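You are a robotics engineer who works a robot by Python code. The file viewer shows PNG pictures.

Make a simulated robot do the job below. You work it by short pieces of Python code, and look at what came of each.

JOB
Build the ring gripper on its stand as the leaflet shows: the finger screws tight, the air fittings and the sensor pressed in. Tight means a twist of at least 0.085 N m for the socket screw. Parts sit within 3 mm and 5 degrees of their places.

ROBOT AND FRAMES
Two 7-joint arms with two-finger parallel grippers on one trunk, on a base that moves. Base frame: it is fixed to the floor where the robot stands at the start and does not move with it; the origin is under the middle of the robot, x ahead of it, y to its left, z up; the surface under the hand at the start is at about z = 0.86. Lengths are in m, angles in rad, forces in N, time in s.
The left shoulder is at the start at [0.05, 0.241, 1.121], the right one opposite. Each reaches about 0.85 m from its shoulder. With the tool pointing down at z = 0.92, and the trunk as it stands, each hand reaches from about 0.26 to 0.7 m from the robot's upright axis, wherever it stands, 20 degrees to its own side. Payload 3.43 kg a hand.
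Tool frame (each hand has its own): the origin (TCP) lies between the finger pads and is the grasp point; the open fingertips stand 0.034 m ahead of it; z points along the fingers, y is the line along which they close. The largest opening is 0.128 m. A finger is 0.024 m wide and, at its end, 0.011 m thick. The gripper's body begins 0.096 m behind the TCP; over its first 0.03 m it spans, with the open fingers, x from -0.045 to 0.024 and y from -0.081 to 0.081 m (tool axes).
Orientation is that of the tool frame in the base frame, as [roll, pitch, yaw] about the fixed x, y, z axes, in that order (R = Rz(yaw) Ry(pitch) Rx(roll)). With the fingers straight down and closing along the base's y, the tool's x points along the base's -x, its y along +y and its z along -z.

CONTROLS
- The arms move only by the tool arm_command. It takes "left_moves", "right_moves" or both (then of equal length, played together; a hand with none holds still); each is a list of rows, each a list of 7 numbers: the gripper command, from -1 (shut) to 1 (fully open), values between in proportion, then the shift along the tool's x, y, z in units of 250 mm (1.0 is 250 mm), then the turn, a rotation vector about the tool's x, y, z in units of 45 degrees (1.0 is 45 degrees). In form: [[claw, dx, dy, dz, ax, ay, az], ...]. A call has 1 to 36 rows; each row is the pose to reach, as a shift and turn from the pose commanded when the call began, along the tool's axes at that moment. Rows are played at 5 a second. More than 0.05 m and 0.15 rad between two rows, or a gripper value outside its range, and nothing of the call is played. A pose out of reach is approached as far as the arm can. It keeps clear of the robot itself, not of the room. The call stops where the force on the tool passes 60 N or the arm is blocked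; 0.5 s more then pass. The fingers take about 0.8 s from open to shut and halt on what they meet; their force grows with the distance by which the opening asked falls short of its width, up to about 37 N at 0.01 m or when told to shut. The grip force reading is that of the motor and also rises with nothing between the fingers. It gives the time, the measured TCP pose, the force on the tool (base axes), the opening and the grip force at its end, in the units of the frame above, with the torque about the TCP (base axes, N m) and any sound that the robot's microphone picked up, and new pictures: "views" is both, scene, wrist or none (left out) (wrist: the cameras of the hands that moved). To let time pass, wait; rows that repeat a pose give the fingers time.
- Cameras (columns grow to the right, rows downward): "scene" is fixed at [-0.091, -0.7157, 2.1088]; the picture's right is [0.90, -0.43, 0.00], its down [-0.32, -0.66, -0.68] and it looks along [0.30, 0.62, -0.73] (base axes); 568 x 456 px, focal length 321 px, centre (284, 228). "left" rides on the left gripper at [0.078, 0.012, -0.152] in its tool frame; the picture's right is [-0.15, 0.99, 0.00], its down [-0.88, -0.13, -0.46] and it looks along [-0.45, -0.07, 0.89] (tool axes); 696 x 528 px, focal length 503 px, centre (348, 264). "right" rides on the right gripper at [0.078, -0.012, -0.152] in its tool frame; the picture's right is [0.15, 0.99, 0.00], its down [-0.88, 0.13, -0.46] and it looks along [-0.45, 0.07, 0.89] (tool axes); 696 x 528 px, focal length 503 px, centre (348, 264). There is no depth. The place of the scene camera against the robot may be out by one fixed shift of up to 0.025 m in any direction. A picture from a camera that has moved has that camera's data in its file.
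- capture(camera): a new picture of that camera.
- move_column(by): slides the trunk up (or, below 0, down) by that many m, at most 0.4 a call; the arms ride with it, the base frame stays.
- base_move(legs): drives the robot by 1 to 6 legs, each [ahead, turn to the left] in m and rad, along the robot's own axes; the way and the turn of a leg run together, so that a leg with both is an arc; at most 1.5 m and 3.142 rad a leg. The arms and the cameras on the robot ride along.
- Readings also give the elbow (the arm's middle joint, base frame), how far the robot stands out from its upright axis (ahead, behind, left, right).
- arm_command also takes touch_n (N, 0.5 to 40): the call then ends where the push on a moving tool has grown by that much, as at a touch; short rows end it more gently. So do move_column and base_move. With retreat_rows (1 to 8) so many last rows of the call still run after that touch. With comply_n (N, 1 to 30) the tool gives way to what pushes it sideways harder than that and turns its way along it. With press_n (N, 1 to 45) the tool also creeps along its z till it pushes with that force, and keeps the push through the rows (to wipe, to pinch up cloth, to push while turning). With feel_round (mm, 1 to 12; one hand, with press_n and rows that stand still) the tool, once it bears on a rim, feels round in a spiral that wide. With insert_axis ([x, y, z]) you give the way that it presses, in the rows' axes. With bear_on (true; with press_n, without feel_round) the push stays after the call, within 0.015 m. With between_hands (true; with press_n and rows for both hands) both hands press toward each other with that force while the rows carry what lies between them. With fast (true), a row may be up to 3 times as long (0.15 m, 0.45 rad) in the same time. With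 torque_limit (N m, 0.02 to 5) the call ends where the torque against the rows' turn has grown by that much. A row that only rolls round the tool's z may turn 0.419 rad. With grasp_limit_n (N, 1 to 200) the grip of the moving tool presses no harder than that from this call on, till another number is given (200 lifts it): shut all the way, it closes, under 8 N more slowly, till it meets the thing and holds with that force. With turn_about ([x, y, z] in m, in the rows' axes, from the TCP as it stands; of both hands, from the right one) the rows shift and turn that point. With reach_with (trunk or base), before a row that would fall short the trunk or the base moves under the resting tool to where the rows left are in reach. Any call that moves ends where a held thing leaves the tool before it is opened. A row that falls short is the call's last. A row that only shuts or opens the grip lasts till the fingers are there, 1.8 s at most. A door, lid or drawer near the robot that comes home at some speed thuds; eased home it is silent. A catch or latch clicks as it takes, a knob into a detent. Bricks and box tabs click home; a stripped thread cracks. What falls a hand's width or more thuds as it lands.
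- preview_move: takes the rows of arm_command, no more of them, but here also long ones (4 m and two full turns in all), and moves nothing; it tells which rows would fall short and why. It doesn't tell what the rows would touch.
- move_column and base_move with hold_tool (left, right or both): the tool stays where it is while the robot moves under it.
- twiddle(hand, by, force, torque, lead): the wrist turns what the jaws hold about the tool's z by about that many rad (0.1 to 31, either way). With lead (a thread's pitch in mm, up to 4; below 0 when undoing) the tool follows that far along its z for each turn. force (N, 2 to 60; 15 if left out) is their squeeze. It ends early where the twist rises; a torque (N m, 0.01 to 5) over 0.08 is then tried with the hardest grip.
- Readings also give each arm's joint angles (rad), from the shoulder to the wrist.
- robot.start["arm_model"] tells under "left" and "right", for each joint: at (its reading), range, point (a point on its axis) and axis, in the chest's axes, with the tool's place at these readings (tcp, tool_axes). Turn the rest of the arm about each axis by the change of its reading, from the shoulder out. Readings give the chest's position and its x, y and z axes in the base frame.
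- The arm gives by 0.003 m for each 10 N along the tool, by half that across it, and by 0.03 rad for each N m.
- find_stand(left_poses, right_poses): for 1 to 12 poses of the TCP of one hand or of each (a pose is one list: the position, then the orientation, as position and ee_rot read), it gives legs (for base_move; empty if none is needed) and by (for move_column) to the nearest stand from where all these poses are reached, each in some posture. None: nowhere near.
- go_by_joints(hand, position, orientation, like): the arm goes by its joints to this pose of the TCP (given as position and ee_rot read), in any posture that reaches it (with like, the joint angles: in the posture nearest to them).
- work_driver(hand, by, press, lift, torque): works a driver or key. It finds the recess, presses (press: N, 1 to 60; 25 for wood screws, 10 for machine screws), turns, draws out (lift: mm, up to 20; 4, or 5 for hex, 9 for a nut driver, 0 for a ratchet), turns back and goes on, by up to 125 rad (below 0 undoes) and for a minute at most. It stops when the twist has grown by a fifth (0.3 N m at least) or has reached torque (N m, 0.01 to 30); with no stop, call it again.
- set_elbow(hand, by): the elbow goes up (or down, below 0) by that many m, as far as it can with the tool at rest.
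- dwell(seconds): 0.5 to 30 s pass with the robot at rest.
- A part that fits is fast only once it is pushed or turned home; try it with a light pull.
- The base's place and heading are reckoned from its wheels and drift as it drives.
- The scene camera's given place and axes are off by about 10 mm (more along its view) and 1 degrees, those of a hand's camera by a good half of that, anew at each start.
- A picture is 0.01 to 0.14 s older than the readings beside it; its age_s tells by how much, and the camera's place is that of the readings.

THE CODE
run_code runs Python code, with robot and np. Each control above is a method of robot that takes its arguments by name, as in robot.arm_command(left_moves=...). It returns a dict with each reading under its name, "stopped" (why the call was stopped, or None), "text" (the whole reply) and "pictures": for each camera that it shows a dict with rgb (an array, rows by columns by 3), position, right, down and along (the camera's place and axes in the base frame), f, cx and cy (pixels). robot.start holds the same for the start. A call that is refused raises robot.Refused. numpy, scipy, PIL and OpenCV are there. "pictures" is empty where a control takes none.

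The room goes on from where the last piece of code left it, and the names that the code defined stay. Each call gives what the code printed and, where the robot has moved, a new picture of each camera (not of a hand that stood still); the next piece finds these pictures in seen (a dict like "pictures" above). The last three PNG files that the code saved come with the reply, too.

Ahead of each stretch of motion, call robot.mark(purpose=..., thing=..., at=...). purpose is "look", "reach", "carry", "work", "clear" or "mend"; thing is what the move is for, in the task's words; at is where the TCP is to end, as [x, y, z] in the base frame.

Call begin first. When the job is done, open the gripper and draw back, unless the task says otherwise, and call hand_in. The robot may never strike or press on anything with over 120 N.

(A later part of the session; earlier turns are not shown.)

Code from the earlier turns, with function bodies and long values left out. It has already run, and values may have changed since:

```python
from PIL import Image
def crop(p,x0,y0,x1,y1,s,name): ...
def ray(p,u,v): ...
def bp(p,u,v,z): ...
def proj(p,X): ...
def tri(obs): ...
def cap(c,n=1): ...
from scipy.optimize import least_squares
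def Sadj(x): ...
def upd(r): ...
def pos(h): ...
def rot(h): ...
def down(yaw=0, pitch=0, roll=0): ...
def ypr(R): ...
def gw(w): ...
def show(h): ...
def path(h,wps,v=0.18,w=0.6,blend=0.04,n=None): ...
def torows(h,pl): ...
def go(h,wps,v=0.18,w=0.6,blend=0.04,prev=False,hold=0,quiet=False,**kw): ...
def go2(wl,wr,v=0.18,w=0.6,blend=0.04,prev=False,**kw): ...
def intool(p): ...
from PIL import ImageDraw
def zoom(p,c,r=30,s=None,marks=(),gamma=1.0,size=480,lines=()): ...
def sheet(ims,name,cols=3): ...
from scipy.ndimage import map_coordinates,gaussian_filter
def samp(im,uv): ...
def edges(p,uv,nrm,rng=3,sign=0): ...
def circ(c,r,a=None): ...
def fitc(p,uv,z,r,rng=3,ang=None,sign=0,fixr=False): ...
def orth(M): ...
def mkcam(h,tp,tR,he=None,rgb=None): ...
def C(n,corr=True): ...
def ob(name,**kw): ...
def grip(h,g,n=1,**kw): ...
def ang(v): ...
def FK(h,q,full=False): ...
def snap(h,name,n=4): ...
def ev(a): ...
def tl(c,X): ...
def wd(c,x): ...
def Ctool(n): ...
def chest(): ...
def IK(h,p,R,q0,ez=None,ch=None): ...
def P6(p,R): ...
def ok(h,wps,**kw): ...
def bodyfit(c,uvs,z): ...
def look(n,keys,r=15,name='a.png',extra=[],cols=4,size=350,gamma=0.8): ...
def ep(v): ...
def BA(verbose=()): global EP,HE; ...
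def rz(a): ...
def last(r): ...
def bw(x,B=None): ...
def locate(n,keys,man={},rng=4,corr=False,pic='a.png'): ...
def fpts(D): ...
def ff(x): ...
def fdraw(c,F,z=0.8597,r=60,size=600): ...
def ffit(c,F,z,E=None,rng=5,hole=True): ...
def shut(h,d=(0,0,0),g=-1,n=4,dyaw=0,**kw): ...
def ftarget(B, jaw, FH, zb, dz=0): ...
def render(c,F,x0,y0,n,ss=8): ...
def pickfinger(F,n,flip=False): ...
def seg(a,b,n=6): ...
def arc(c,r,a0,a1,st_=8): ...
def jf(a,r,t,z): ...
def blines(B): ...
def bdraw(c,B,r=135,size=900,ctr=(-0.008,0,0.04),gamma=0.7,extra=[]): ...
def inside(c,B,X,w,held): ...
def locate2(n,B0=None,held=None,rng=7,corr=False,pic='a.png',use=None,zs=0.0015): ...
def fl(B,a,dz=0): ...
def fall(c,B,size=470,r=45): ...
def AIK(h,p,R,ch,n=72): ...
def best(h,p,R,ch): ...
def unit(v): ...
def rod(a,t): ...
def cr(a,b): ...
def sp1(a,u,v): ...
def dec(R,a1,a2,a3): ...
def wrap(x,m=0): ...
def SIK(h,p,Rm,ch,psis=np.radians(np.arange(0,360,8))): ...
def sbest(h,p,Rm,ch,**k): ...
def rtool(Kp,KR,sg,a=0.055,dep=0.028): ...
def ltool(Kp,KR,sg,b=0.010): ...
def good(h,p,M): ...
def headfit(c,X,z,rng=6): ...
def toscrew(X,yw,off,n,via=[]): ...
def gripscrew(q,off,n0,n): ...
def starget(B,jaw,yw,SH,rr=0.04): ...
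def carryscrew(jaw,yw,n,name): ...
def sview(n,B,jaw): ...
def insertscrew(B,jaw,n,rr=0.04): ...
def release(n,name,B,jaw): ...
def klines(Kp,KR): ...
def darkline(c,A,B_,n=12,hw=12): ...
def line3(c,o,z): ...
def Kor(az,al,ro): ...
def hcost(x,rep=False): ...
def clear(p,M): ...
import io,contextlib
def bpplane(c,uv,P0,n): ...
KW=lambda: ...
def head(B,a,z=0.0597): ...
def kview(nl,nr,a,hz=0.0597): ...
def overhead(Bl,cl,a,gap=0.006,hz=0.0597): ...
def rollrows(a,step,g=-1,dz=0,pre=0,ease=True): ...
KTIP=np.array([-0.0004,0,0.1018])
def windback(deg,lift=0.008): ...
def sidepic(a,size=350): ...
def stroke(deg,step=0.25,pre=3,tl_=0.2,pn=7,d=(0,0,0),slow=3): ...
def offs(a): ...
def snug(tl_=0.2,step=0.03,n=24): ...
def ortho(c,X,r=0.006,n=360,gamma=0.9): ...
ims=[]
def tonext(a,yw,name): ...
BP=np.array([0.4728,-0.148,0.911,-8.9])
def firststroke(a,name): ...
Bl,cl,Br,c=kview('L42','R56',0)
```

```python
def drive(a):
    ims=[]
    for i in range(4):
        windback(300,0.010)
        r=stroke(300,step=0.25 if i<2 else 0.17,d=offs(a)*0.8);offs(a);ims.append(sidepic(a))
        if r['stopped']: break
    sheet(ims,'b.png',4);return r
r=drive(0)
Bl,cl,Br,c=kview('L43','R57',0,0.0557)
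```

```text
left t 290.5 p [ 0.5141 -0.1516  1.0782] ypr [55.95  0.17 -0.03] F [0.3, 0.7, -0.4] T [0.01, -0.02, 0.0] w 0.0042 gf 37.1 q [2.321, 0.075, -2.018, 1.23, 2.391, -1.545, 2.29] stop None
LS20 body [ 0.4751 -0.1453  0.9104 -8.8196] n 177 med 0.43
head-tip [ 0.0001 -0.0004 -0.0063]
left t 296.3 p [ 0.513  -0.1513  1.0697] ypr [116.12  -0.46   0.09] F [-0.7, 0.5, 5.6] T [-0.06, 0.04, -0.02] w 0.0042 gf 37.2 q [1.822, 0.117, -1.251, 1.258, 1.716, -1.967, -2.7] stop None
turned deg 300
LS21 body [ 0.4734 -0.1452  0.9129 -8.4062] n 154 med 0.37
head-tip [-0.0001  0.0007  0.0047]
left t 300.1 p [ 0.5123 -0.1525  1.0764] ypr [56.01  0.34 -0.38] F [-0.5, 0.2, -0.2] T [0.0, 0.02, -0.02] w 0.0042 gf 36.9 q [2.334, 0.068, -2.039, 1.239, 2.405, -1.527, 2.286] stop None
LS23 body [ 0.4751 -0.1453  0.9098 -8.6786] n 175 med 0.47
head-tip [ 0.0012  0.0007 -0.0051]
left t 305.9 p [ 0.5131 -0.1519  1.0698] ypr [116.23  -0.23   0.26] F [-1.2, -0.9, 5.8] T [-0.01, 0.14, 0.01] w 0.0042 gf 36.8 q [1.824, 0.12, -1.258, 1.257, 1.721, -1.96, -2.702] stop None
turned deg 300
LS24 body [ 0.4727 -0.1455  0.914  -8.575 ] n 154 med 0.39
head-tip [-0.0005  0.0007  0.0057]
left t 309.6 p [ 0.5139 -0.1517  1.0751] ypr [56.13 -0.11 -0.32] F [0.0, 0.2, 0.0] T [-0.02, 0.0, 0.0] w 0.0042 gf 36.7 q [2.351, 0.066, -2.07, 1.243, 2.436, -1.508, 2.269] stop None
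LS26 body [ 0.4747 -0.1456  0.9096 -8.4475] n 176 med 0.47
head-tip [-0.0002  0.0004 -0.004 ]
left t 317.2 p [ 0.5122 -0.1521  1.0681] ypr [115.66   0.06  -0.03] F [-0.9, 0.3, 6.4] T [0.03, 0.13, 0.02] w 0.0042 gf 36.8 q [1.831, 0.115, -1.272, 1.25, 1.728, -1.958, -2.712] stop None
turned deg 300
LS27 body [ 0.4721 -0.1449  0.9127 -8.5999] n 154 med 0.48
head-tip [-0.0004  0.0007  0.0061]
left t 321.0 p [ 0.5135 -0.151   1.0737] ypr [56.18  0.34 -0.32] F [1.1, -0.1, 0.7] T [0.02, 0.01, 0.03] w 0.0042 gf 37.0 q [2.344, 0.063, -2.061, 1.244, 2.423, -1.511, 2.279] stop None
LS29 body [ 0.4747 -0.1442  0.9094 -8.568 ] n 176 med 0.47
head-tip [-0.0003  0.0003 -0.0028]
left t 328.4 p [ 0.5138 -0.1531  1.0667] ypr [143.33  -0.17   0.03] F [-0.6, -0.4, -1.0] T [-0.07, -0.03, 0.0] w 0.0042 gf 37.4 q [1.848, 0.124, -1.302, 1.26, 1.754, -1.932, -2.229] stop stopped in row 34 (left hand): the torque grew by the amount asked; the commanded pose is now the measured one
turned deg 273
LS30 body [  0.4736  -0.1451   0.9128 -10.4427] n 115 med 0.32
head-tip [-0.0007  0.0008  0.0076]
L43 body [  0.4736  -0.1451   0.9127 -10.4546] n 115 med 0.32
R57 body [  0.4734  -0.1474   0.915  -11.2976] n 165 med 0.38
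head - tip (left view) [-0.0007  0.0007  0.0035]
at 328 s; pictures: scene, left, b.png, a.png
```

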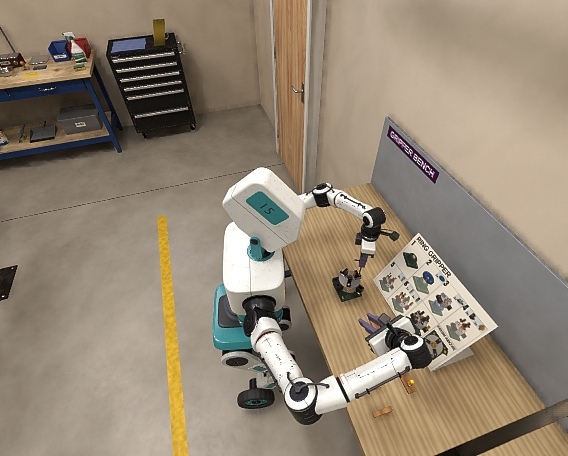

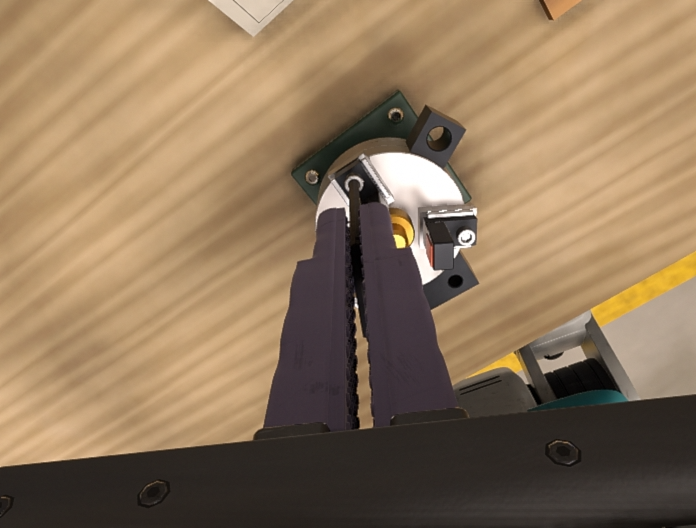

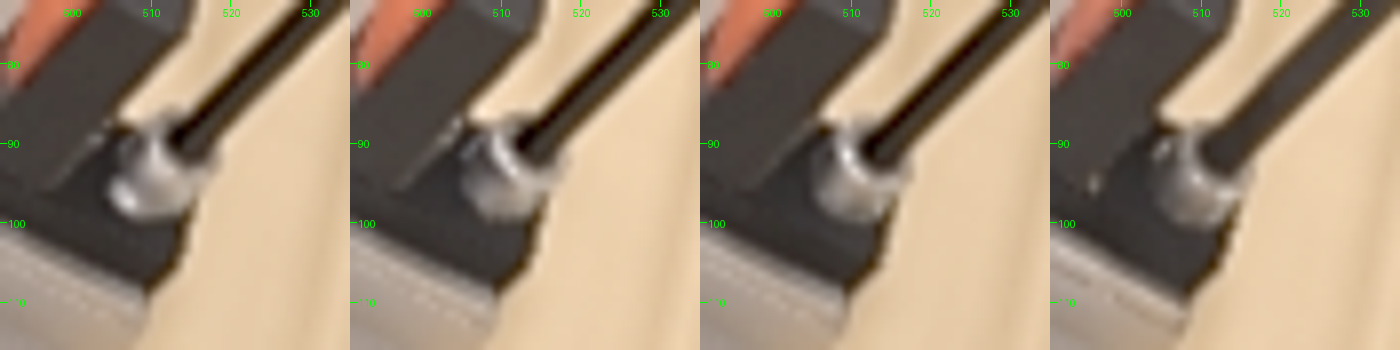

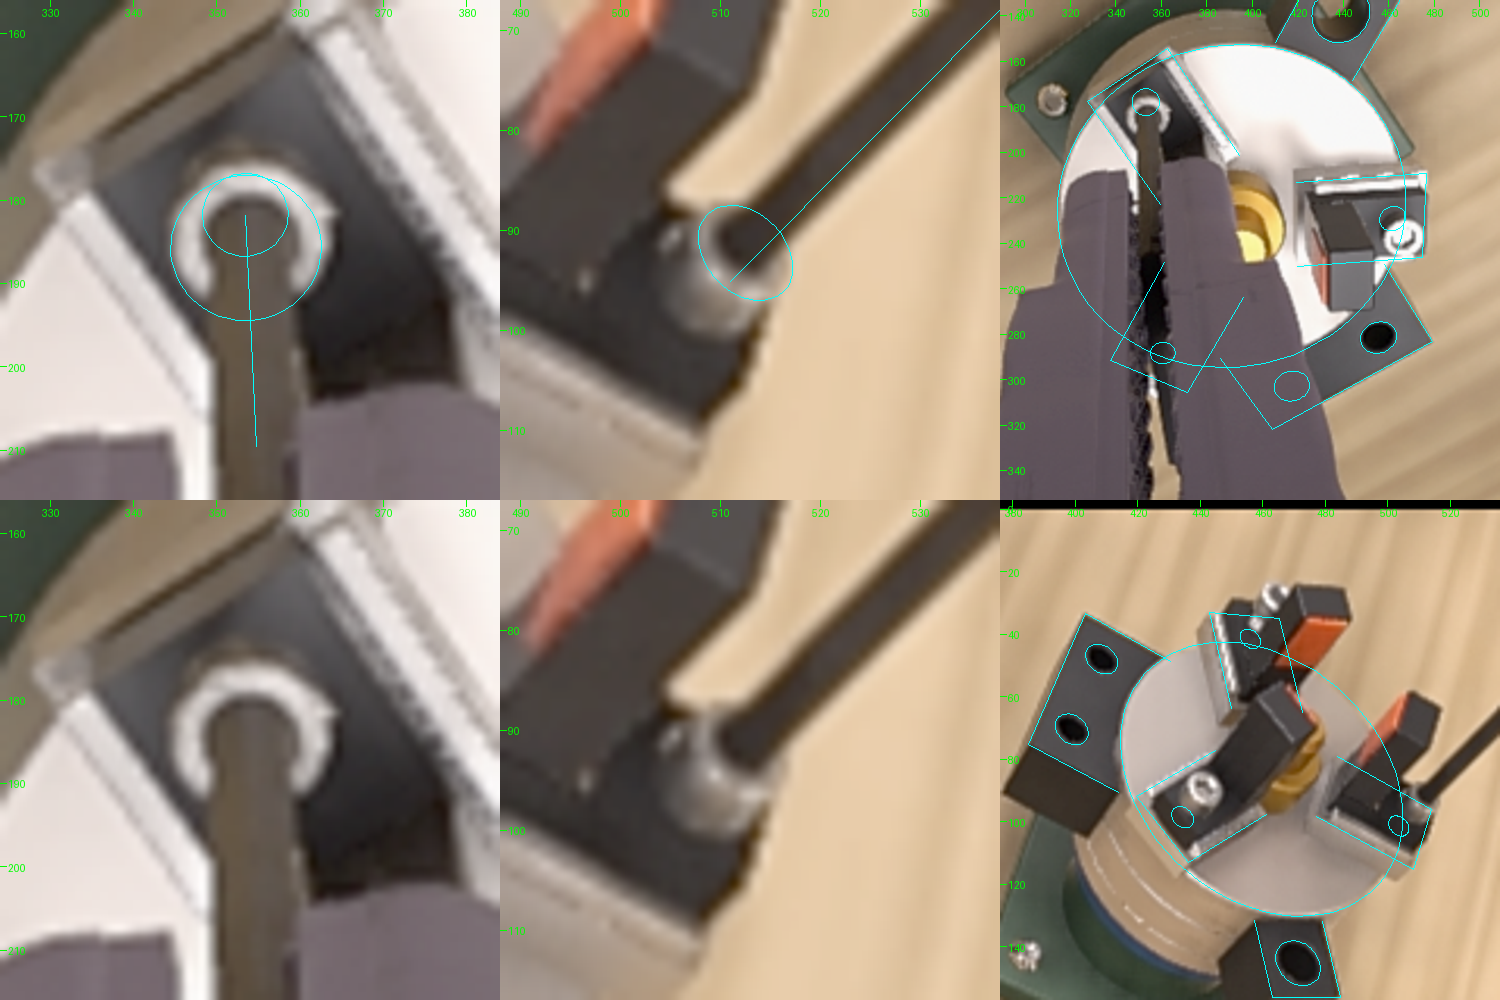

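```python
r=snug(n=16)
if r['stopped']:
    BP=np.array([0.4728,-0.1475,0.911,-10.6])
    def tonext(a,yw,name):
        p0=pos('left');y0=ypr(rot('left'))[0];dy=(yw-y0)%360
        tg=head(BP+[0.0015,0.002,0,0],a)+[0,0,0.1018+0.005]-down(yw).apply(KTIP*[1,1,0])
        wp=[(p0+[0,0,0.002],rz(2)*rot('left')),(np.r_[p0[:2],1.078],None),(np.r_[p0[:2],1.106],down(y0+dy*0.15))]
        wp+=[(np.r_[(p0+(tg-p0)*f)[:2],1.106],down(y0+dy*(0.15+0.7*f))) for f in(0.5,1)]+[(tg,down(yw))]
        pl=path('left',wp,0.06,0.74,0.006);print(len(pl))
        assert ok('left',wp,v=0.06,w=0.74,blend=0.006)
        robot.mark(purpose='carry',thing='hex key to the '+name,at=list(tg))
        r=go('left',wp,v=0.06,w=0.74 if len(pl)<=36 else 0.68,blend=0.006);last(r)
    tonext(120,66,'third finger screw')
    Bl,cl,Br,c=kview('L44','R58',120)
    print(robot.preview_move(left_moves=rollrows(np.radians(300),0.25,dz=0.01))['text'])
```

```text
left t 329.8 p [ 0.5137 -0.1534  1.0666] ypr [139.66  -0.17  -0.03] F [0.4, -0.6, 0.1] T [0.01, -0.01, 0.06] w 0.0042 gf 36.7 q [1.843, 0.12, -1.295, 1.26, 1.745, -1.939, -2.29] stop stopped in row 5 (left hand): the torque grew by the amount asked; the commanded pose is now the measured one
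turned 3.6669298888372452
37
36 left hand would fall short: row 24, 25, 26, 27, 28, 29, 30, 31, 32, 33, 34, 35, 36 (row 24: joint 6, 7 at its end (1 is at the shoulder); short by 0.001 m and 2.182 rad; another posture of the arm reaches the last pose; with reach_with the robot looks for a place from which the rows are in reach)
Traceback (most recent call last):
  File "code113", line 14, in <module>
    tonext(120,66,'third finger screw')
    ~~~~~~^^^^^^^^^^^^^^^^^^^^^^^^^^^^^
  File "code113", line 11, in tonext
    assert ok('left',wp,v=0.06,w=0.74,blend=0.006)
           ~~^^^^^^^^^^^^^^^^^^^^^^^^^^^^^^^^^^^^^
AssertionError
at 330 s; pictures: scene, left
```

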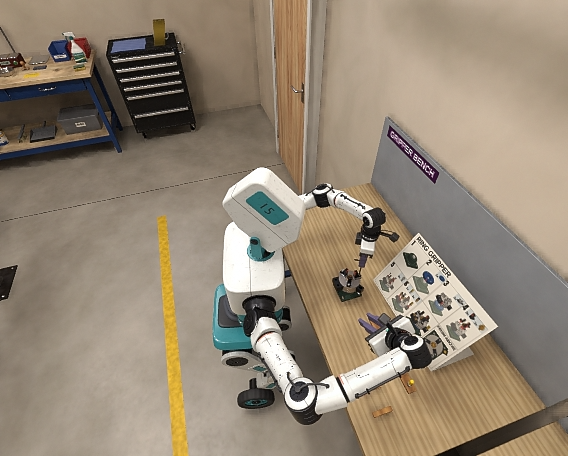

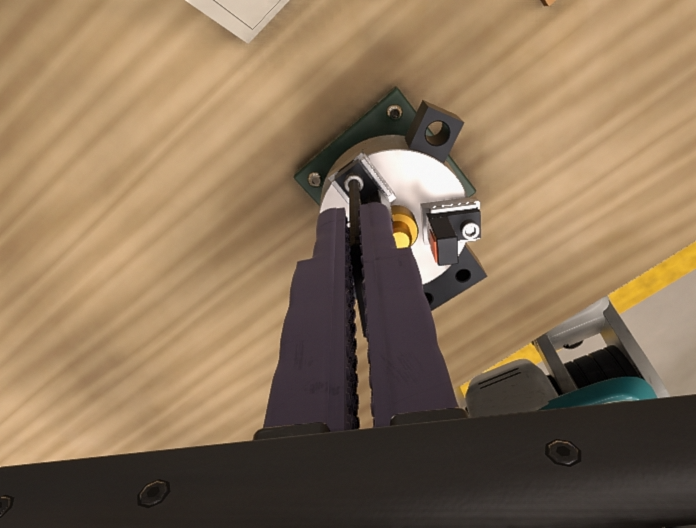

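```python
def torows(h,pl):
    p0=pos(h);Ri=rot(h).inv();out=[];pv=np.zeros(3)
    for p,R,g in pl:
        v=(Ri*R).as_rotvec();n=np.linalg.norm(v)
        if n>1e-6 and np.linalg.norm(v*(1-2*np.pi/n)-pv)<np.linalg.norm(v-pv): v=v*(1-2*np.pi/n)
        pv=v;out.append([g]+list(Ri.apply(p-p0)/0.25)+list(v/(np.pi/4)))
    return out
def tonext(a,yw,name):
    p0=pos('left');y0=ypr(rot('left'))[0];dy=(yw-y0)%360
    tg=head(BP+[0.0015,0.002,0,0],a)+[0,0,0.1018+0.005]-down(yw).apply(KTIP*[1,1,0])
    wp=[(p0+[0,0,0.002],rz(2)*rot('left')),(np.r_[p0[:2],1.076],None),(np.r_[p0[:2],1.106],down(y0+dy*0.15))]
    wp+=[(np.r_[(p0+(tg-p0)*f)[:2],1.106],down(y0+dy*(0.15+0.7*f))) for f in(0.5,1)]+[(tg,down(yw))]
    pl=path('left',wp,0.07,0.748,0.006);print(len(pl))
    assert ok('left',wp,v=0.07,w=0.748,blend=0.006)
    robot.mark(purpose='carry',thing='hex key to the '+name,at=list(tg))
    r=go('left',wp,v=0.07,w=0.748,blend=0.006);last(r)
tonext(120,65,'third finger screw')
Bl,cl,Br,c=kview('L44','R58',120)
print(robot.preview_move(left_moves=rollrows(np.radians(300),0.25,dz=0.01))['text'])
```

```text
36
36 every row is in reach
left t 337.3 p [ 0.461  -0.1081  1.0786] ypr [64.72  0.34  0.09] F [-0.3, 0.1, 0.1] T [-0.01, 0.0, -0.04] w 0.0042 gf 37.2 q [2.491, 0.195, -2.063, 1.56, 2.482, -1.435, 2.534] stop None
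left joints allow a turn about the tool's z of: [5.934, -0.698]
L44 body [  0.4748  -0.1441   0.9088 -10.1421] n 182 med 0.36
R58 body [  0.4736  -0.1466   0.9141 -10.421 ] n 165 med 0.35
head - tip (left view) [-0.0001  0.0006 -0.0083]
every row is in reach
at 337 s; pictures: scene, left, a.png
```

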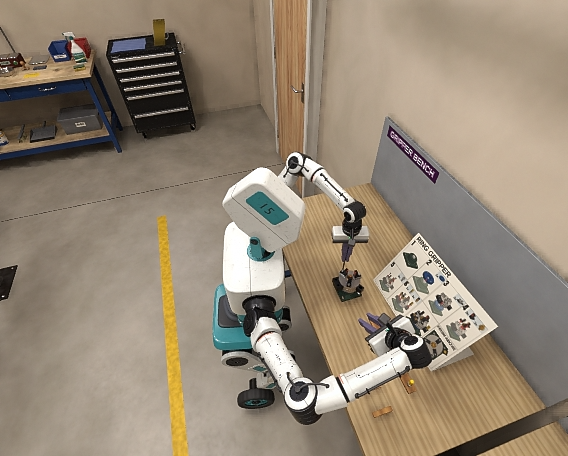

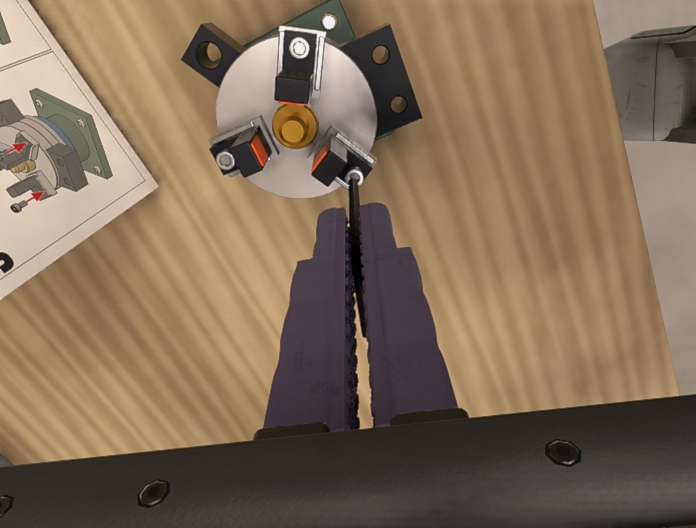

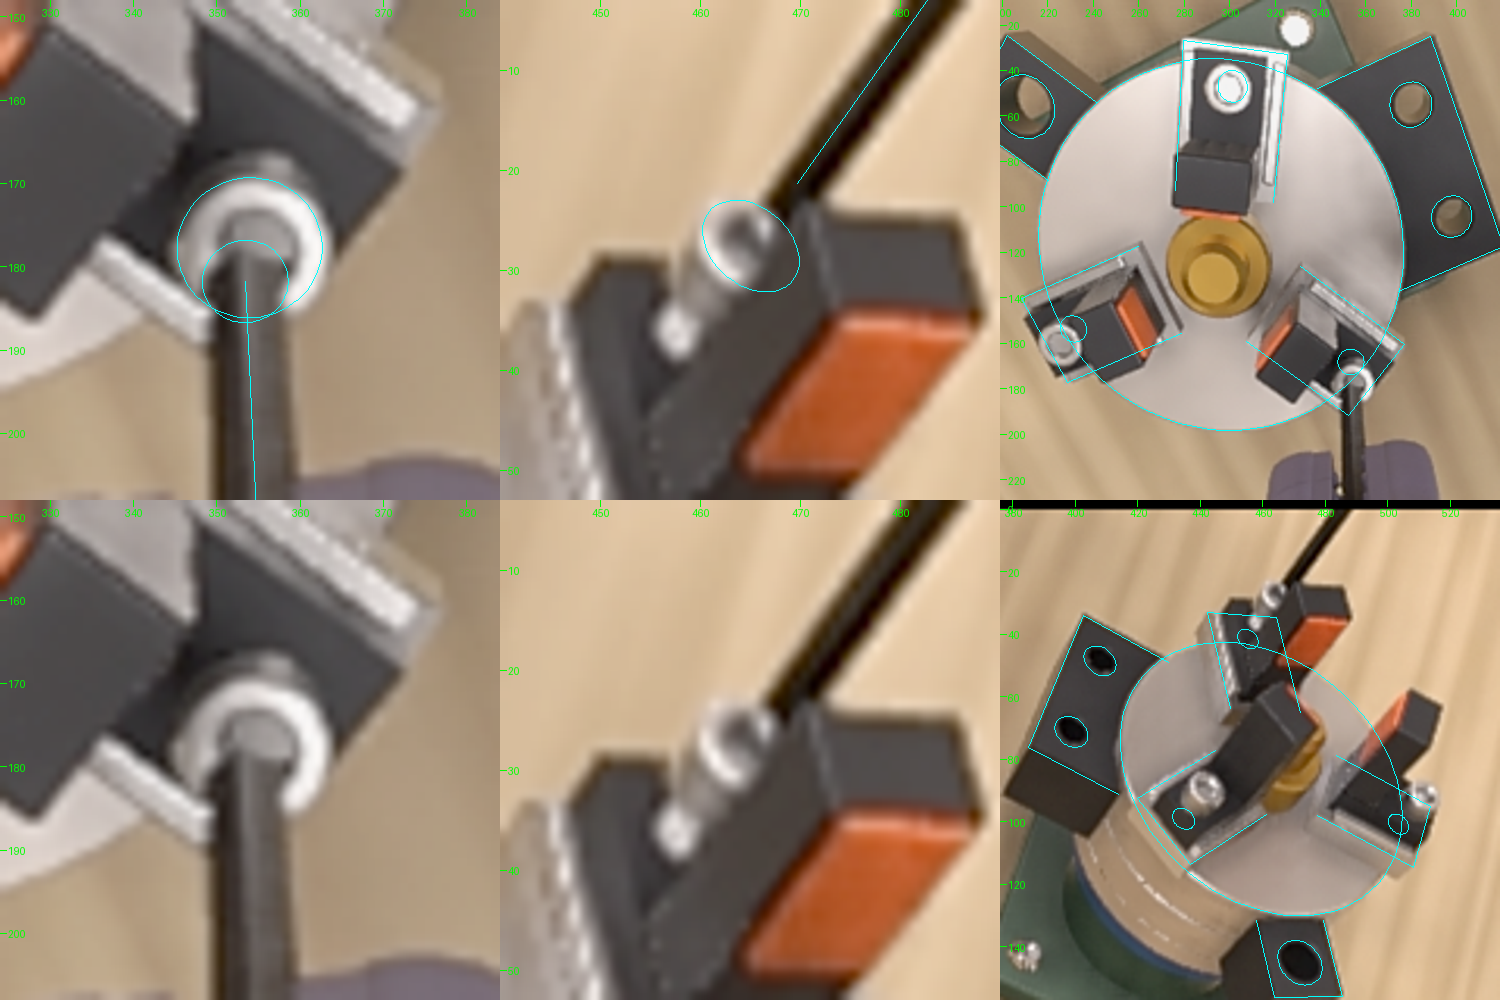

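```python
import inspect
show('left'); show('right')
```

```text
left t 337.3 p [ 0.461  -0.1081  1.0786] ypr [64.72  0.34  0.09] F [-0.3, 0.1, 0.1] T [-0.01, 0.0, -0.04] w 0.0042 gf 37.2 q [2.491, 0.195, -2.063, 1.56, 2.482, -1.435, 2.534] stop None
right t 337.3 p [ 0.3534 -0.403   1.1298] ypr [-75.66 -44.18  14.47] F [0.3, -0.8, 0.1] T [0.01, 0.0, 0.0] w 0.0225 gf 0.1 q [-0.668, 2.047, 0.932, 1.459, 2.735, -1.707, 1.513] stop None
at 337 s; pictures: none, as the robot has not moved
```

```python
BrRef=Br.copy(); r=firststroke(120,'third finger screw')
```

```text
LS32 body [  0.4748  -0.1441   0.9088 -10.132 ] n 182 med 0.34
head-tip [-0.0001  0.0006 -0.0083]
left t 338.6 p [ 0.4598 -0.1079  1.0714] ypr [64.95 -0.29  0.15] F [-0.6, -1.7, 5.2] T [-0.13, 0.09, -0.01] w 0.0042 gf 37.3 q [2.482, 0.206, -2.065, 1.585, 2.473, -1.408, 2.545] stop None
left_mean force: [-1.28, -0.97, 1.58]
right_mean force: [0.11, -0.11, 0.1]
left joints allow a turn about the tool's z of: [5.934, -0.698]
LS33 body [  0.4739  -0.1443   0.909  -10.1014] n 181 med 0.31
head-tip [ 0.0008  0.0012 -0.0009]
left t 343.8 p [ 0.4599 -0.1079  1.0707] ypr [125.34  -0.     0.44] F [-1.2, 0.0, 6.3] T [-0.05, 0.15, -0.03] w 0.0042 gf 37.6 q [1.778, 0.237, -1.162, 1.583, 1.806, -2.011, -2.307] stop None
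turned deg 300
LS35 body [  0.4717  -0.1448   0.9095 -10.3413] n 147 med 0.35
head-tip [-0.0008  0.0008  0.0003]
at 344 s; pictures: scene, left, b.png
```

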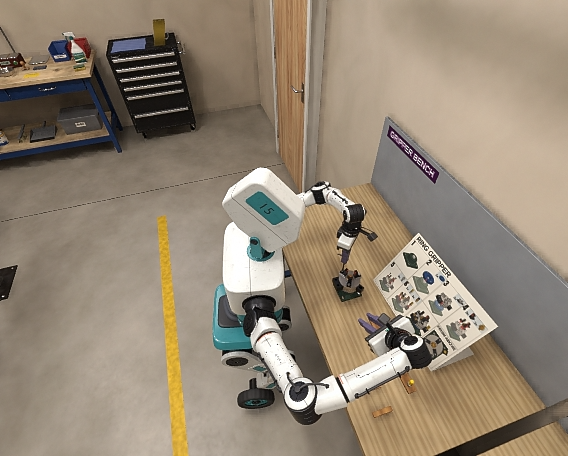

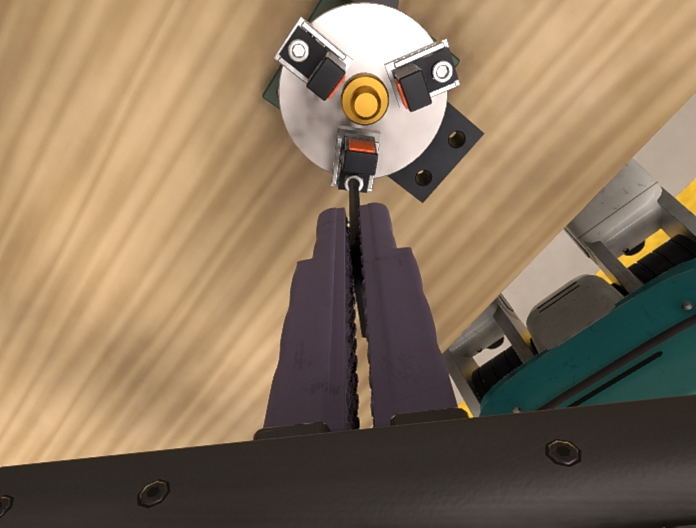

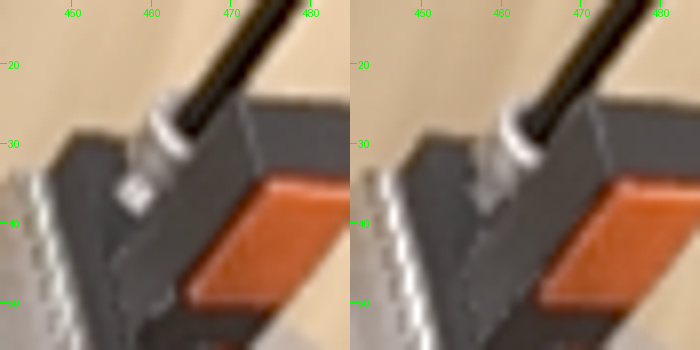

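```python
r=drive(120)
```

```text
left t 347.7 p [ 0.4601 -0.1086  1.0771] ypr [65.18  0.11 -0.09] F [-0.7, 0.3, 0.7] T [0.02, 0.03, -0.02] w 0.0042 gf 36.5 q [2.512, 0.19, -2.086, 1.571, 2.501, -1.412, 2.529] stop None
LS37 body [  0.4745  -0.1451   0.908  -10.0636] n 182 med 0.32
head-tip [ 0.0003  0.0006 -0.0076]
left t 353.5 p [ 0.4602 -0.1075  1.0697] ypr [124.94  -0.     0.38] F [-1.1, -1.2, 6.8] T [-0.07, 0.13, 0.02] w 0.0042 gf 36.8 q [1.784, 0.243, -1.171, 1.588, 1.81, -2.002, -2.313] stop None
turned deg 300
LS38 body [  0.4719  -0.1443   0.9093 -10.563 ] n 147 med 0.32
head-tip [-0.0009  0.0009  0.0011]
left t 357.3 p [ 0.4609 -0.1067  1.0769] ypr [64.89  0.06 -0.03] F [-0.4, 0.3, -1.0] T [0.02, 0.0, 0.0] w 0.0042 gf 36.6 q [2.498, 0.202, -2.072, 1.576, 2.484, -1.417, 2.536] stop None
LS40 body [  0.4743  -0.1443   0.9093 -10.2146] n 182 med 0.34
head-tip [-0.0004 -0.0004 -0.0061]
left t 363.2 p [ 0.4606 -0.1066  1.0704] ypr [124.82  -0.4   -0.15] F [-0.1, -1.2, 6.4] T [-0.12, 0.06, -0.01] w 0.0042 gf 37.0 q [1.782, 0.237, -1.164, 1.593, 1.803, -2.009, -2.311] stop None
turned deg 300
LS41 body [  0.4738  -0.1433   0.9081 -10.2634] n 147 med 0.32
head-tip [-0.0007  0.0011 -0.0008]
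left t 367.1 p [ 0.4602 -0.1069  1.0779] ypr [64.95  0.06  0.21] F [0.7, 0.3, -1.3] T [-0.03, 0.0, 0.01] w 0.0042 gf 37.0 q [2.506, 0.194, -2.084, 1.566, 2.501, -1.419, 2.524] stop None
LS43 body [  0.4735  -0.1438   0.9083 -10.2689] n 183 med 0.36
head-tip [-0.0001  0.0001 -0.0081]
left t 374.7 p [ 0.46   -0.1078  1.0702] ypr [124.88  -0.34  -0.21] F [0.5, -0.9, 6.2] T [-0.11, 0.02, -0.01] w 0.0042 gf 37.1 q [1.785, 0.239, -1.173, 1.593, 1.806, -2.002, -2.309] stop None
turned deg 300
LS44 body [  0.4731  -0.1443   0.9086 -10.376 ] n 147 med 0.28
head-tip [-0.0007  0.0011 -0.0001]
left t 378.6 p [ 0.4605 -0.1081  1.0756] ypr [65.01 -0.23 -0.09] F [-0.3, -1.1, -0.5] T [-0.02, -0.01, 0.04] w 0.0042 gf 37.0 q [2.51, 0.199, -2.087, 1.581, 2.499, -1.405, 2.527] stop None
LS46 body [  0.4743  -0.146    0.9075 -10.1465] n 182 med 0.33
head-tip [ 0.0001 -0.0002 -0.0066]
left t 386.2 p [ 0.4595 -0.109   1.0671] ypr [125.    -0.06   0.21] F [-0.5, -1.5, 6.2] T [-0.11, -0.01, 0.05] w 0.0042 gf 37.3 q [1.78, 0.243, -1.178, 1.595, 1.808, -1.997, -2.309] stop None
turned deg 300
LS47 body [  0.4715  -0.1455   0.909  -10.3559] n 147 med 0.3
head-tip [-0.001   0.0012  0.0034]
at 386 s; pictures: scene, left, b.png
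```

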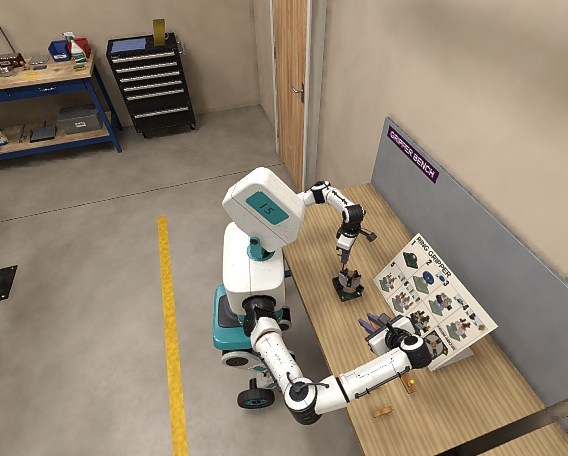

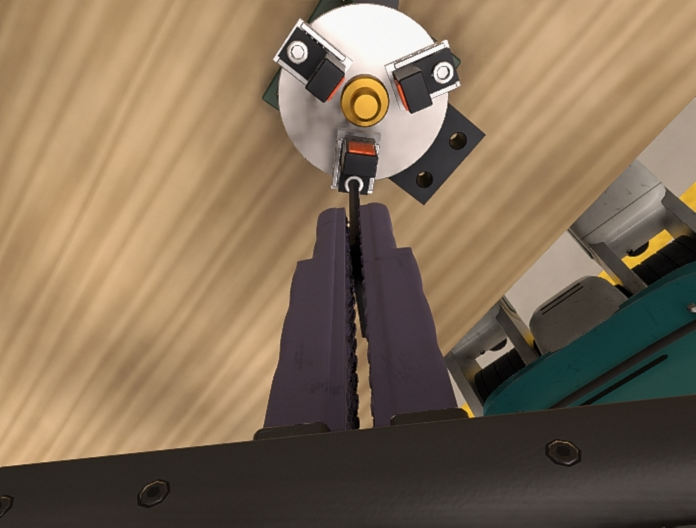

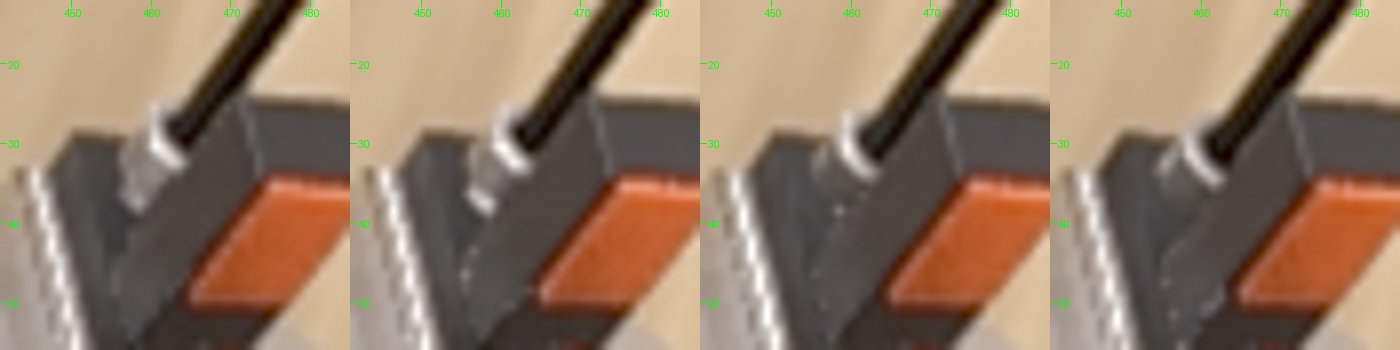

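```python
windback(180,0.010)
r=stroke(180,step=0.105,d=offs(120)*0.8);offs(120);sheet([sidepic(120)],'b.png',4)
```

```text
left t 389.1 p [ 0.4604 -0.1078  1.0747] ypr [-55.21  -0.11   0.21] F [-0.4, -0.2, 0.8] T [0.01, 0.03, 0.0] w 0.0042 gf 36.7 q [2.318, 0.267, -1.841, 1.578, 2.283, -1.548, 0.583] stop None
LS49 body [ 0.4737 -0.1479  0.9105 -9.0456] n 126 med 0.33
head-tip [-0.0014 -0.0028 -0.0027]
left t 396.3 p [ 0.4581 -0.1079  1.0673] ypr [124.82  -0.    -0.38] F [-0.8, 1.0, 2.2] T [0.02, 0.06, 0.06] w 0.0042 gf 36.5 q [1.864, 0.262, -1.285, 1.595, 1.878, -1.916, -2.332] stop None
turned deg 180
LS50 body [ 0.472  -0.1433  0.9089 -9.2604] n 147 med 0.31
head-tip [-0.0006  0.0013  0.0031]
at 396 s; pictures: scene, b.png
```

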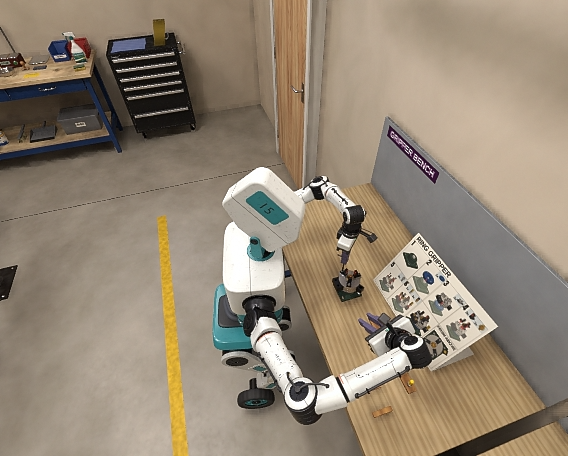

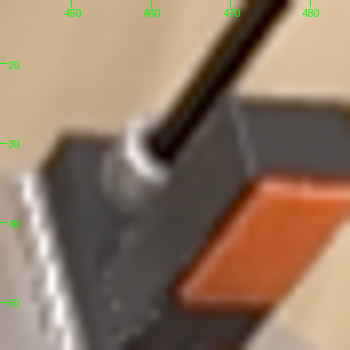

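```python
Bl,cl,Br,c=kview('L45','R59',120,0.0557);print(r['text'])
```

```text
L45 body [ 0.4719 -0.1433  0.9089 -9.2719] n 147 med 0.33
R59 body [ 0.4731 -0.1452  0.9142 -9.7969] n 165 med 0.37
head - tip (left view) [-0.0006  0.0013 -0.0009]
time_s: 396.3
left_position: [0.4581, -0.1079, 1.0673]
left_ee_rot: [-3.135, 0.0, -0.963]
left_ft_force: [-0.8, 1.0, 2.2]
left_ft_torque: [0.02, 0.06, 0.06]
left_gripper_width: 0.0042
left_gripper_force: 36.5
left_joint angles: [1.864, 0.262, -1.285, 1.595, 1.878, -1.916, -2.332]
left_elbow: [0.4927, 0.1689, 1.1977]
right_position: [0.3533, -0.4016, 1.1295]
right_ee_rot: [2.89, -0.772, 1.821]
right_ft_force: [0.2, -0.1, 0.3]
right_ft_torque: [0.03, 0.01, -0.03]
right_gripper_width: 0.0225
right_gripper_force: 0.1
right_joint angles: [-0.668, 2.046, 0.932, 1.461, 2.735, -1.705, 1.511]
right_elbow: [0.0465, -0.533, 1.2178]
left joints allow a turn about the tool's z of: [0.698, -5.934]
trunk travel left (down, up): [-0.274, 0.127]
robot x, y, heading: [0.074, -0.001, -0.347]
stands out: [0.492, 0.28, 0.366, 0.575]
chest position: [0.0733, 0.0006, 1.1041]
chest axes: [[0.9405, -0.3398, 0.0003], [0.3398, 0.9405, 0.0], [-0.0003, 0.0001, 1.0]]
at 396 s; pictures: a.png
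```

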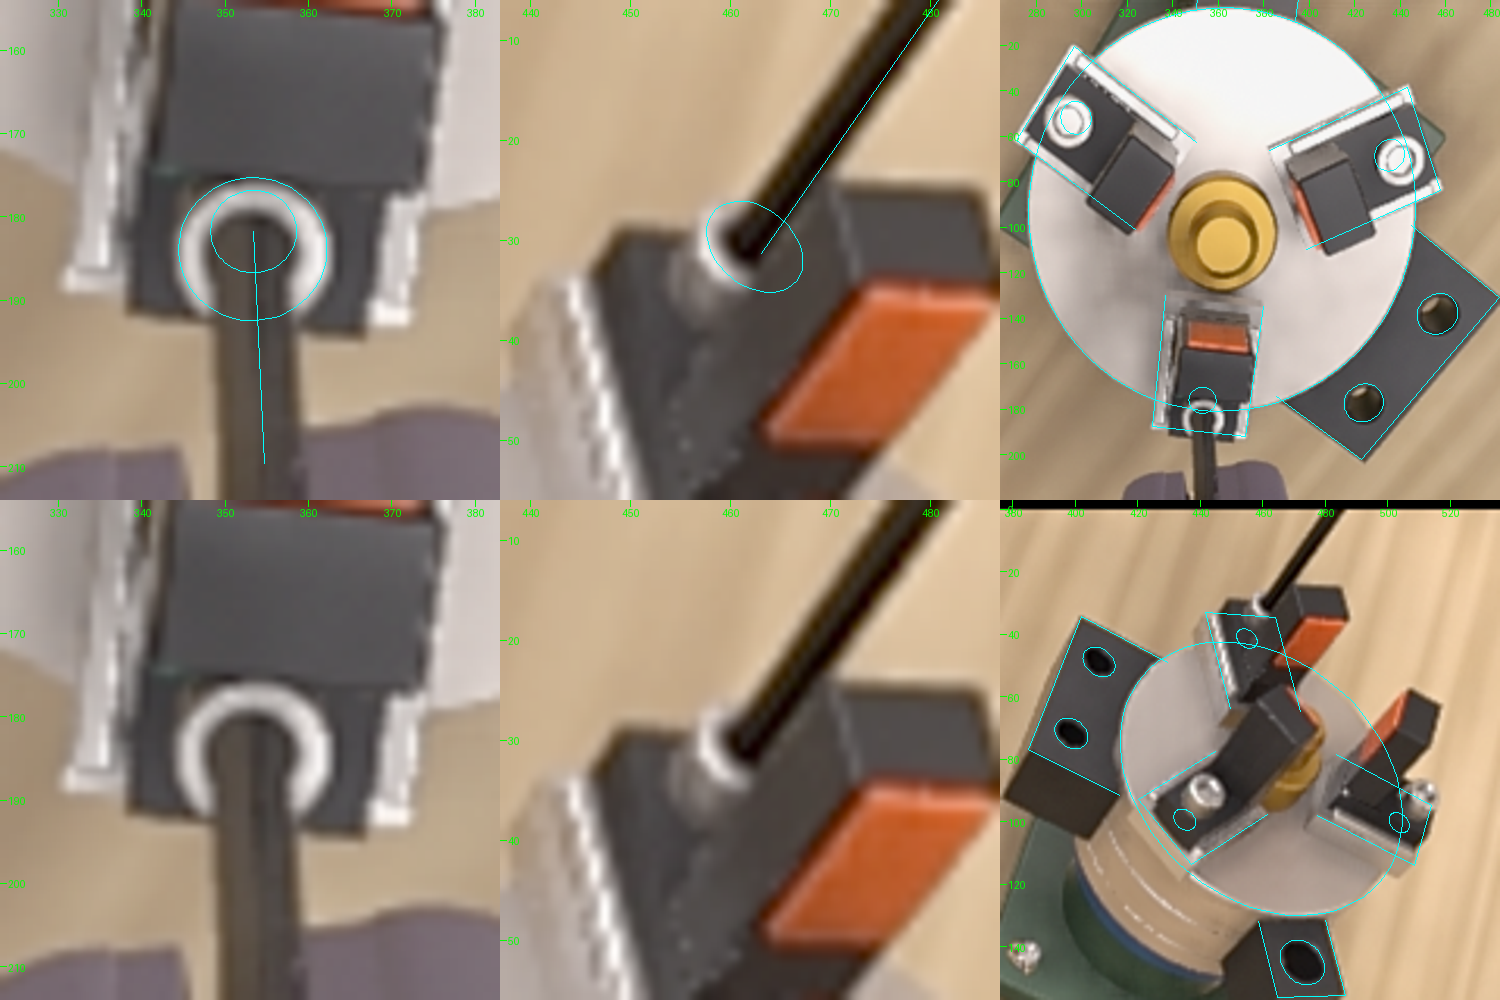

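```python
windback(300,0.010)
r=stroke(300,step=0.17,d=offs(120)*0.8);sheet([sidepic(120)],'b.png',4);print(r['stopped'])
```

```text
left t 400.2 p [ 0.4586 -0.1076  1.077 ] ypr [65.01 -0.   -0.09] F [-0.5, -0.4, -0.2] T [0.01, 0.03, 0.0] w 0.0042 gf 36.7 q [2.475, 0.206, -2.04, 1.573, 2.459, -1.431, 2.562] stop None
LS52 body [ 0.4732 -0.1431  0.9091 -9.2566] n 182 med 0.31
head-tip [ 0.0002  0.0017 -0.0064]
left t 404.7 p [ 0.4597 -0.1065  1.0688] ypr [-75.21   0.34  -0.21] F [-0.2, 0.2, 0.2] T [-0.01, -0.02, 0.0] w 0.0042 gf 36.9 q [2.056, 0.305, -1.527, 1.6, 2.046, -1.731, 0.379] stop stopped in row 20 (left hand): the torque grew by the amount asked; the commanded pose is now the measured one
turned deg 140
stopped in row 20 (left hand): the torque grew by the amount asked; the commanded pose is now the measured one
at 405 s; pictures: scene, left, b.png
```

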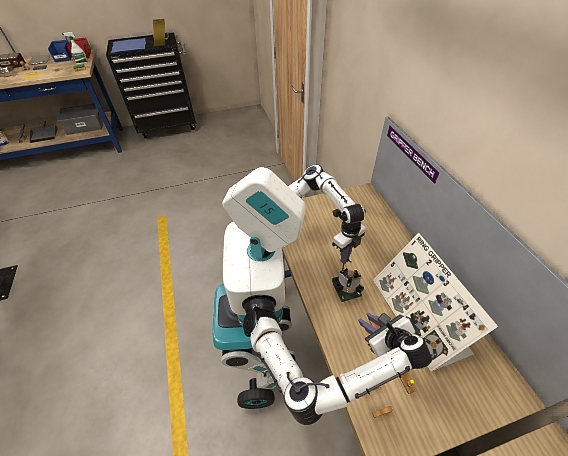

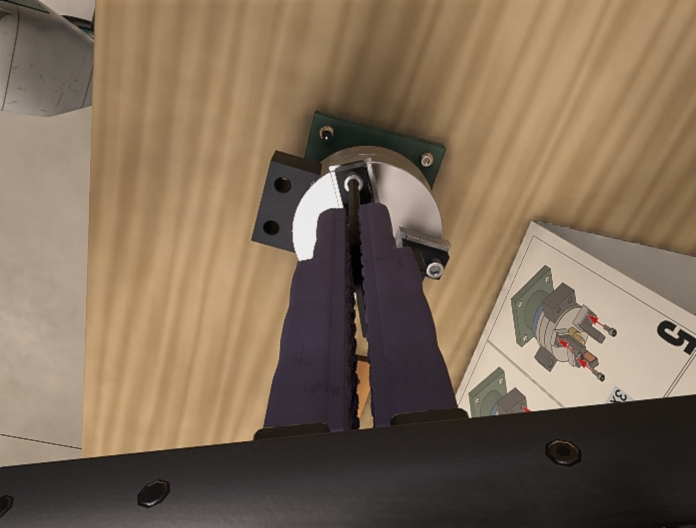

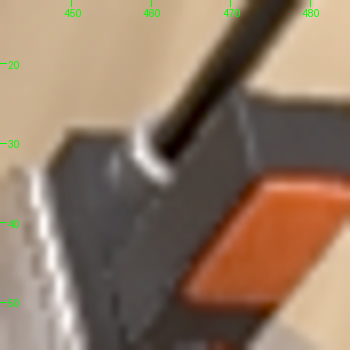

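```python
r=snug(n=16);print(r['stopped']);Bl,cl,Br,c=kview('L46','R60',120,0.0557)
```

```text
left t 406.2 p [ 0.4593 -0.1077  1.0667] ypr [-78.3    0.57  -0.02] F [0.3, -0.3, -0.1] T [0.0, 0.01, 0.06] w 0.0042 gf 37.4 q [2.047, 0.307, -1.513, 1.607, 2.035, -1.735, 0.333] stop stopped in row 5 (left hand): the torque grew by the amount asked; the commanded pose is now the measured one
turned 3.0939720937064408
stopped in row 5 (left hand): the torque grew by the amount asked; the commanded pose is now the measured one
L46 body [  0.473   -0.1479   0.9108 -10.4077] n 121 med 0.3
R60 body [  0.4733  -0.1449   0.9138 -11.1107] n 165 med 0.4
head - tip (left view) [ 0.     -0.0011  0.0016]
at 406 s; pictures: scene, left, a.png
```

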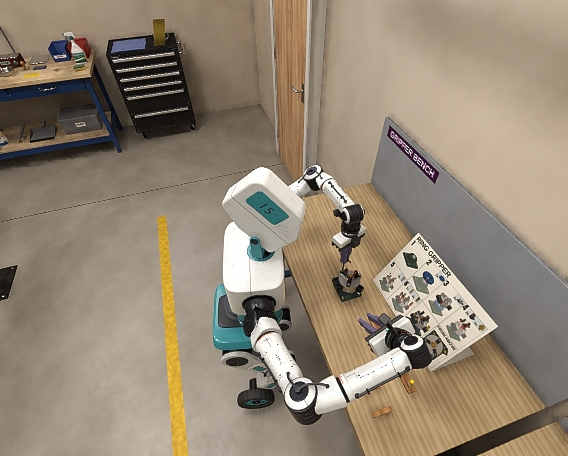

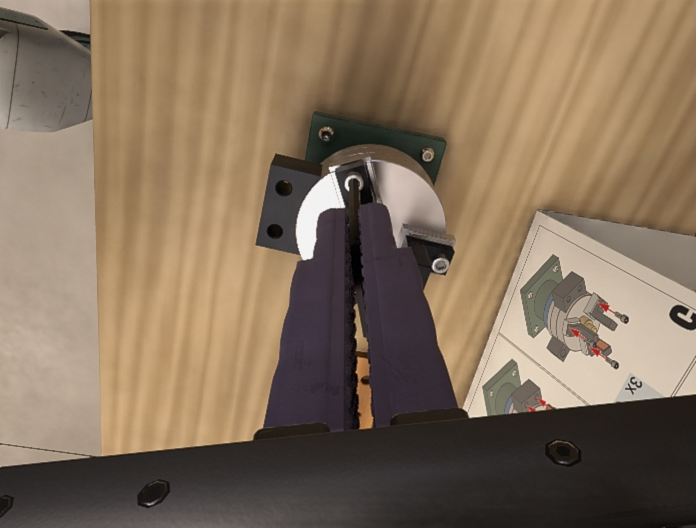

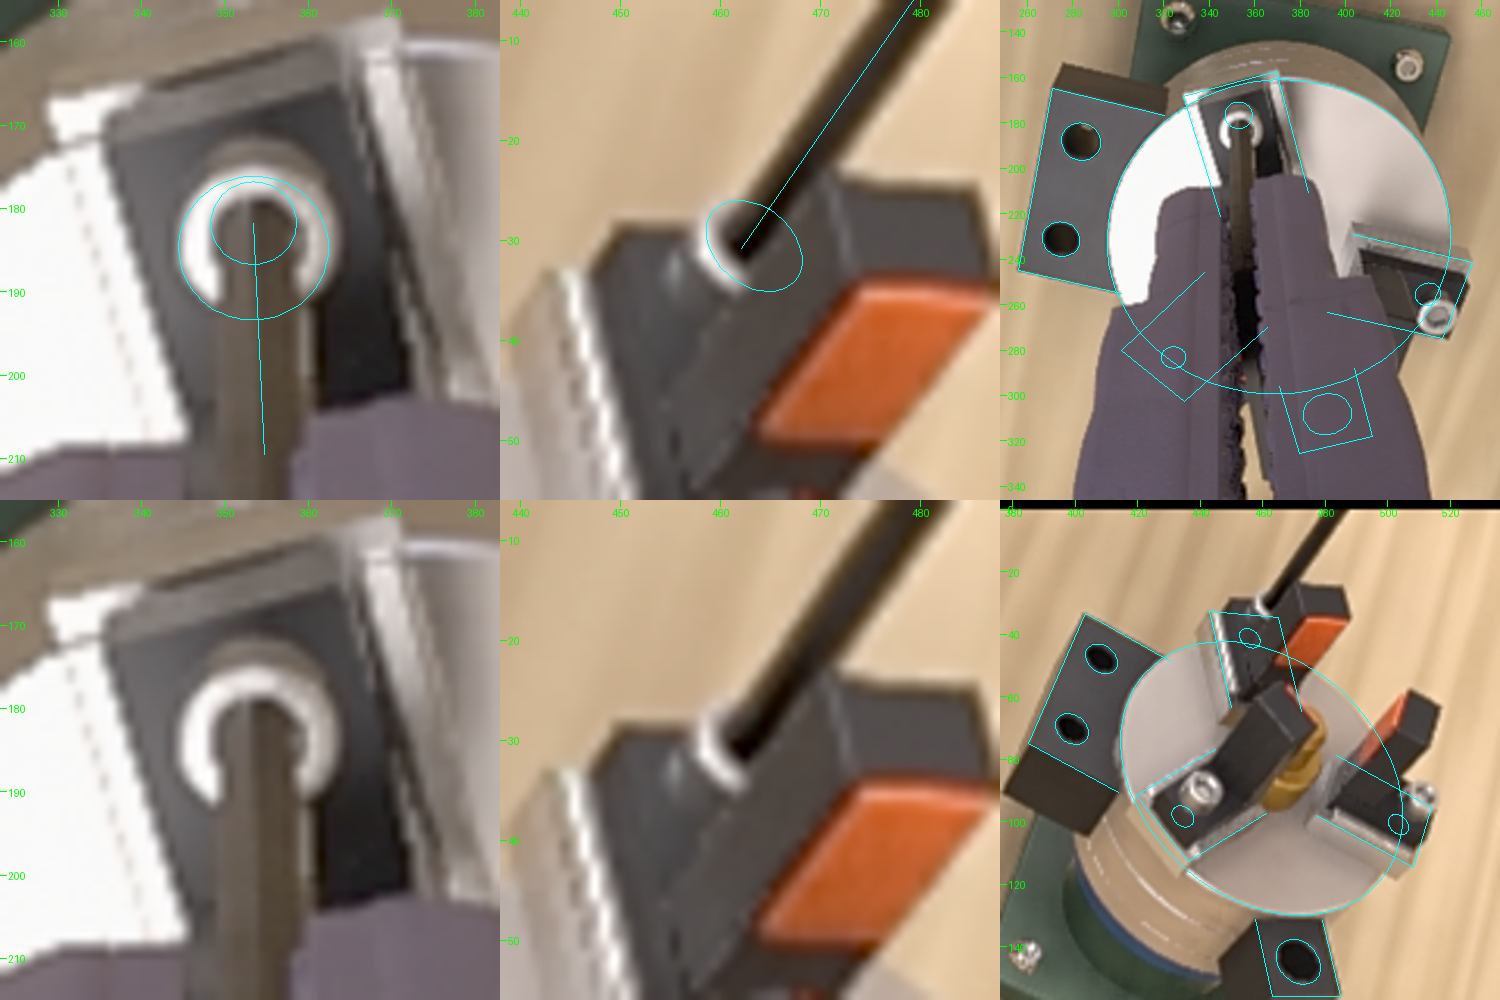

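```python
def fitline(c,uvA,uvB,z,rng=3,n=40,sign=0):
    uvA=np.array(uvA,float);uvB=np.array(uvB,float)
    q=uvA+np.linspace(0,1,n)[:,None]*(uvB-uvA);t=(uvB-uvA)/np.linalg.norm(uvB-uvA);nn=np.tile([-t[1],t[0]],(n,1))
    e,g=edges(c,q,nn,rng,sign);X=np.array([bp(c,u,v,z) for u,v in e]);m=X.mean(0);a0=ang(X[-1]-X[0])
    s=least_squares(lambda x:((X-m)@ev(x[0]+90)-x[1])*1e3,[a0,0],loss='cauchy',f_scale=0.2,x_scale=[1,1e-3])
    return s.x[0],m+s.x[1]*ev(s.x[0]+90),e
cl=C('L46',False)
a,m,e=fitline(cl,(318,112),(442,138),0.869)
print('stand edge',a)
b1=bp(cl,326,134,0.874);b2=bp(cl,427.5,155,0.874);print('bolts',b1,b2,ang(b2-b1),np.linalg.norm(b2-b1))
mid=(b1+b2)/2+ev(ang(b2-b1)-90)*np.linalg.norm(b2-b1)/2;print('stand centre',mid,'body',Bl)
zoom(cl,(380,160),80,size=900,gamma=0.6,marks=list(e)+[(326,134),(427.5,155)]).save('a.png')
```

```text
stand edge -7.733160731034126
bolts [ 0.442  -0.1065  0.874 ] [ 0.5132 -0.1163  0.874 ] -7.846208117051824 0.07182775783710857
stand centre [ 0.4727 -0.147   0.874 ] body [  0.473   -0.1479   0.9108 -10.4077]
at 406 s; pictures: a.png
```

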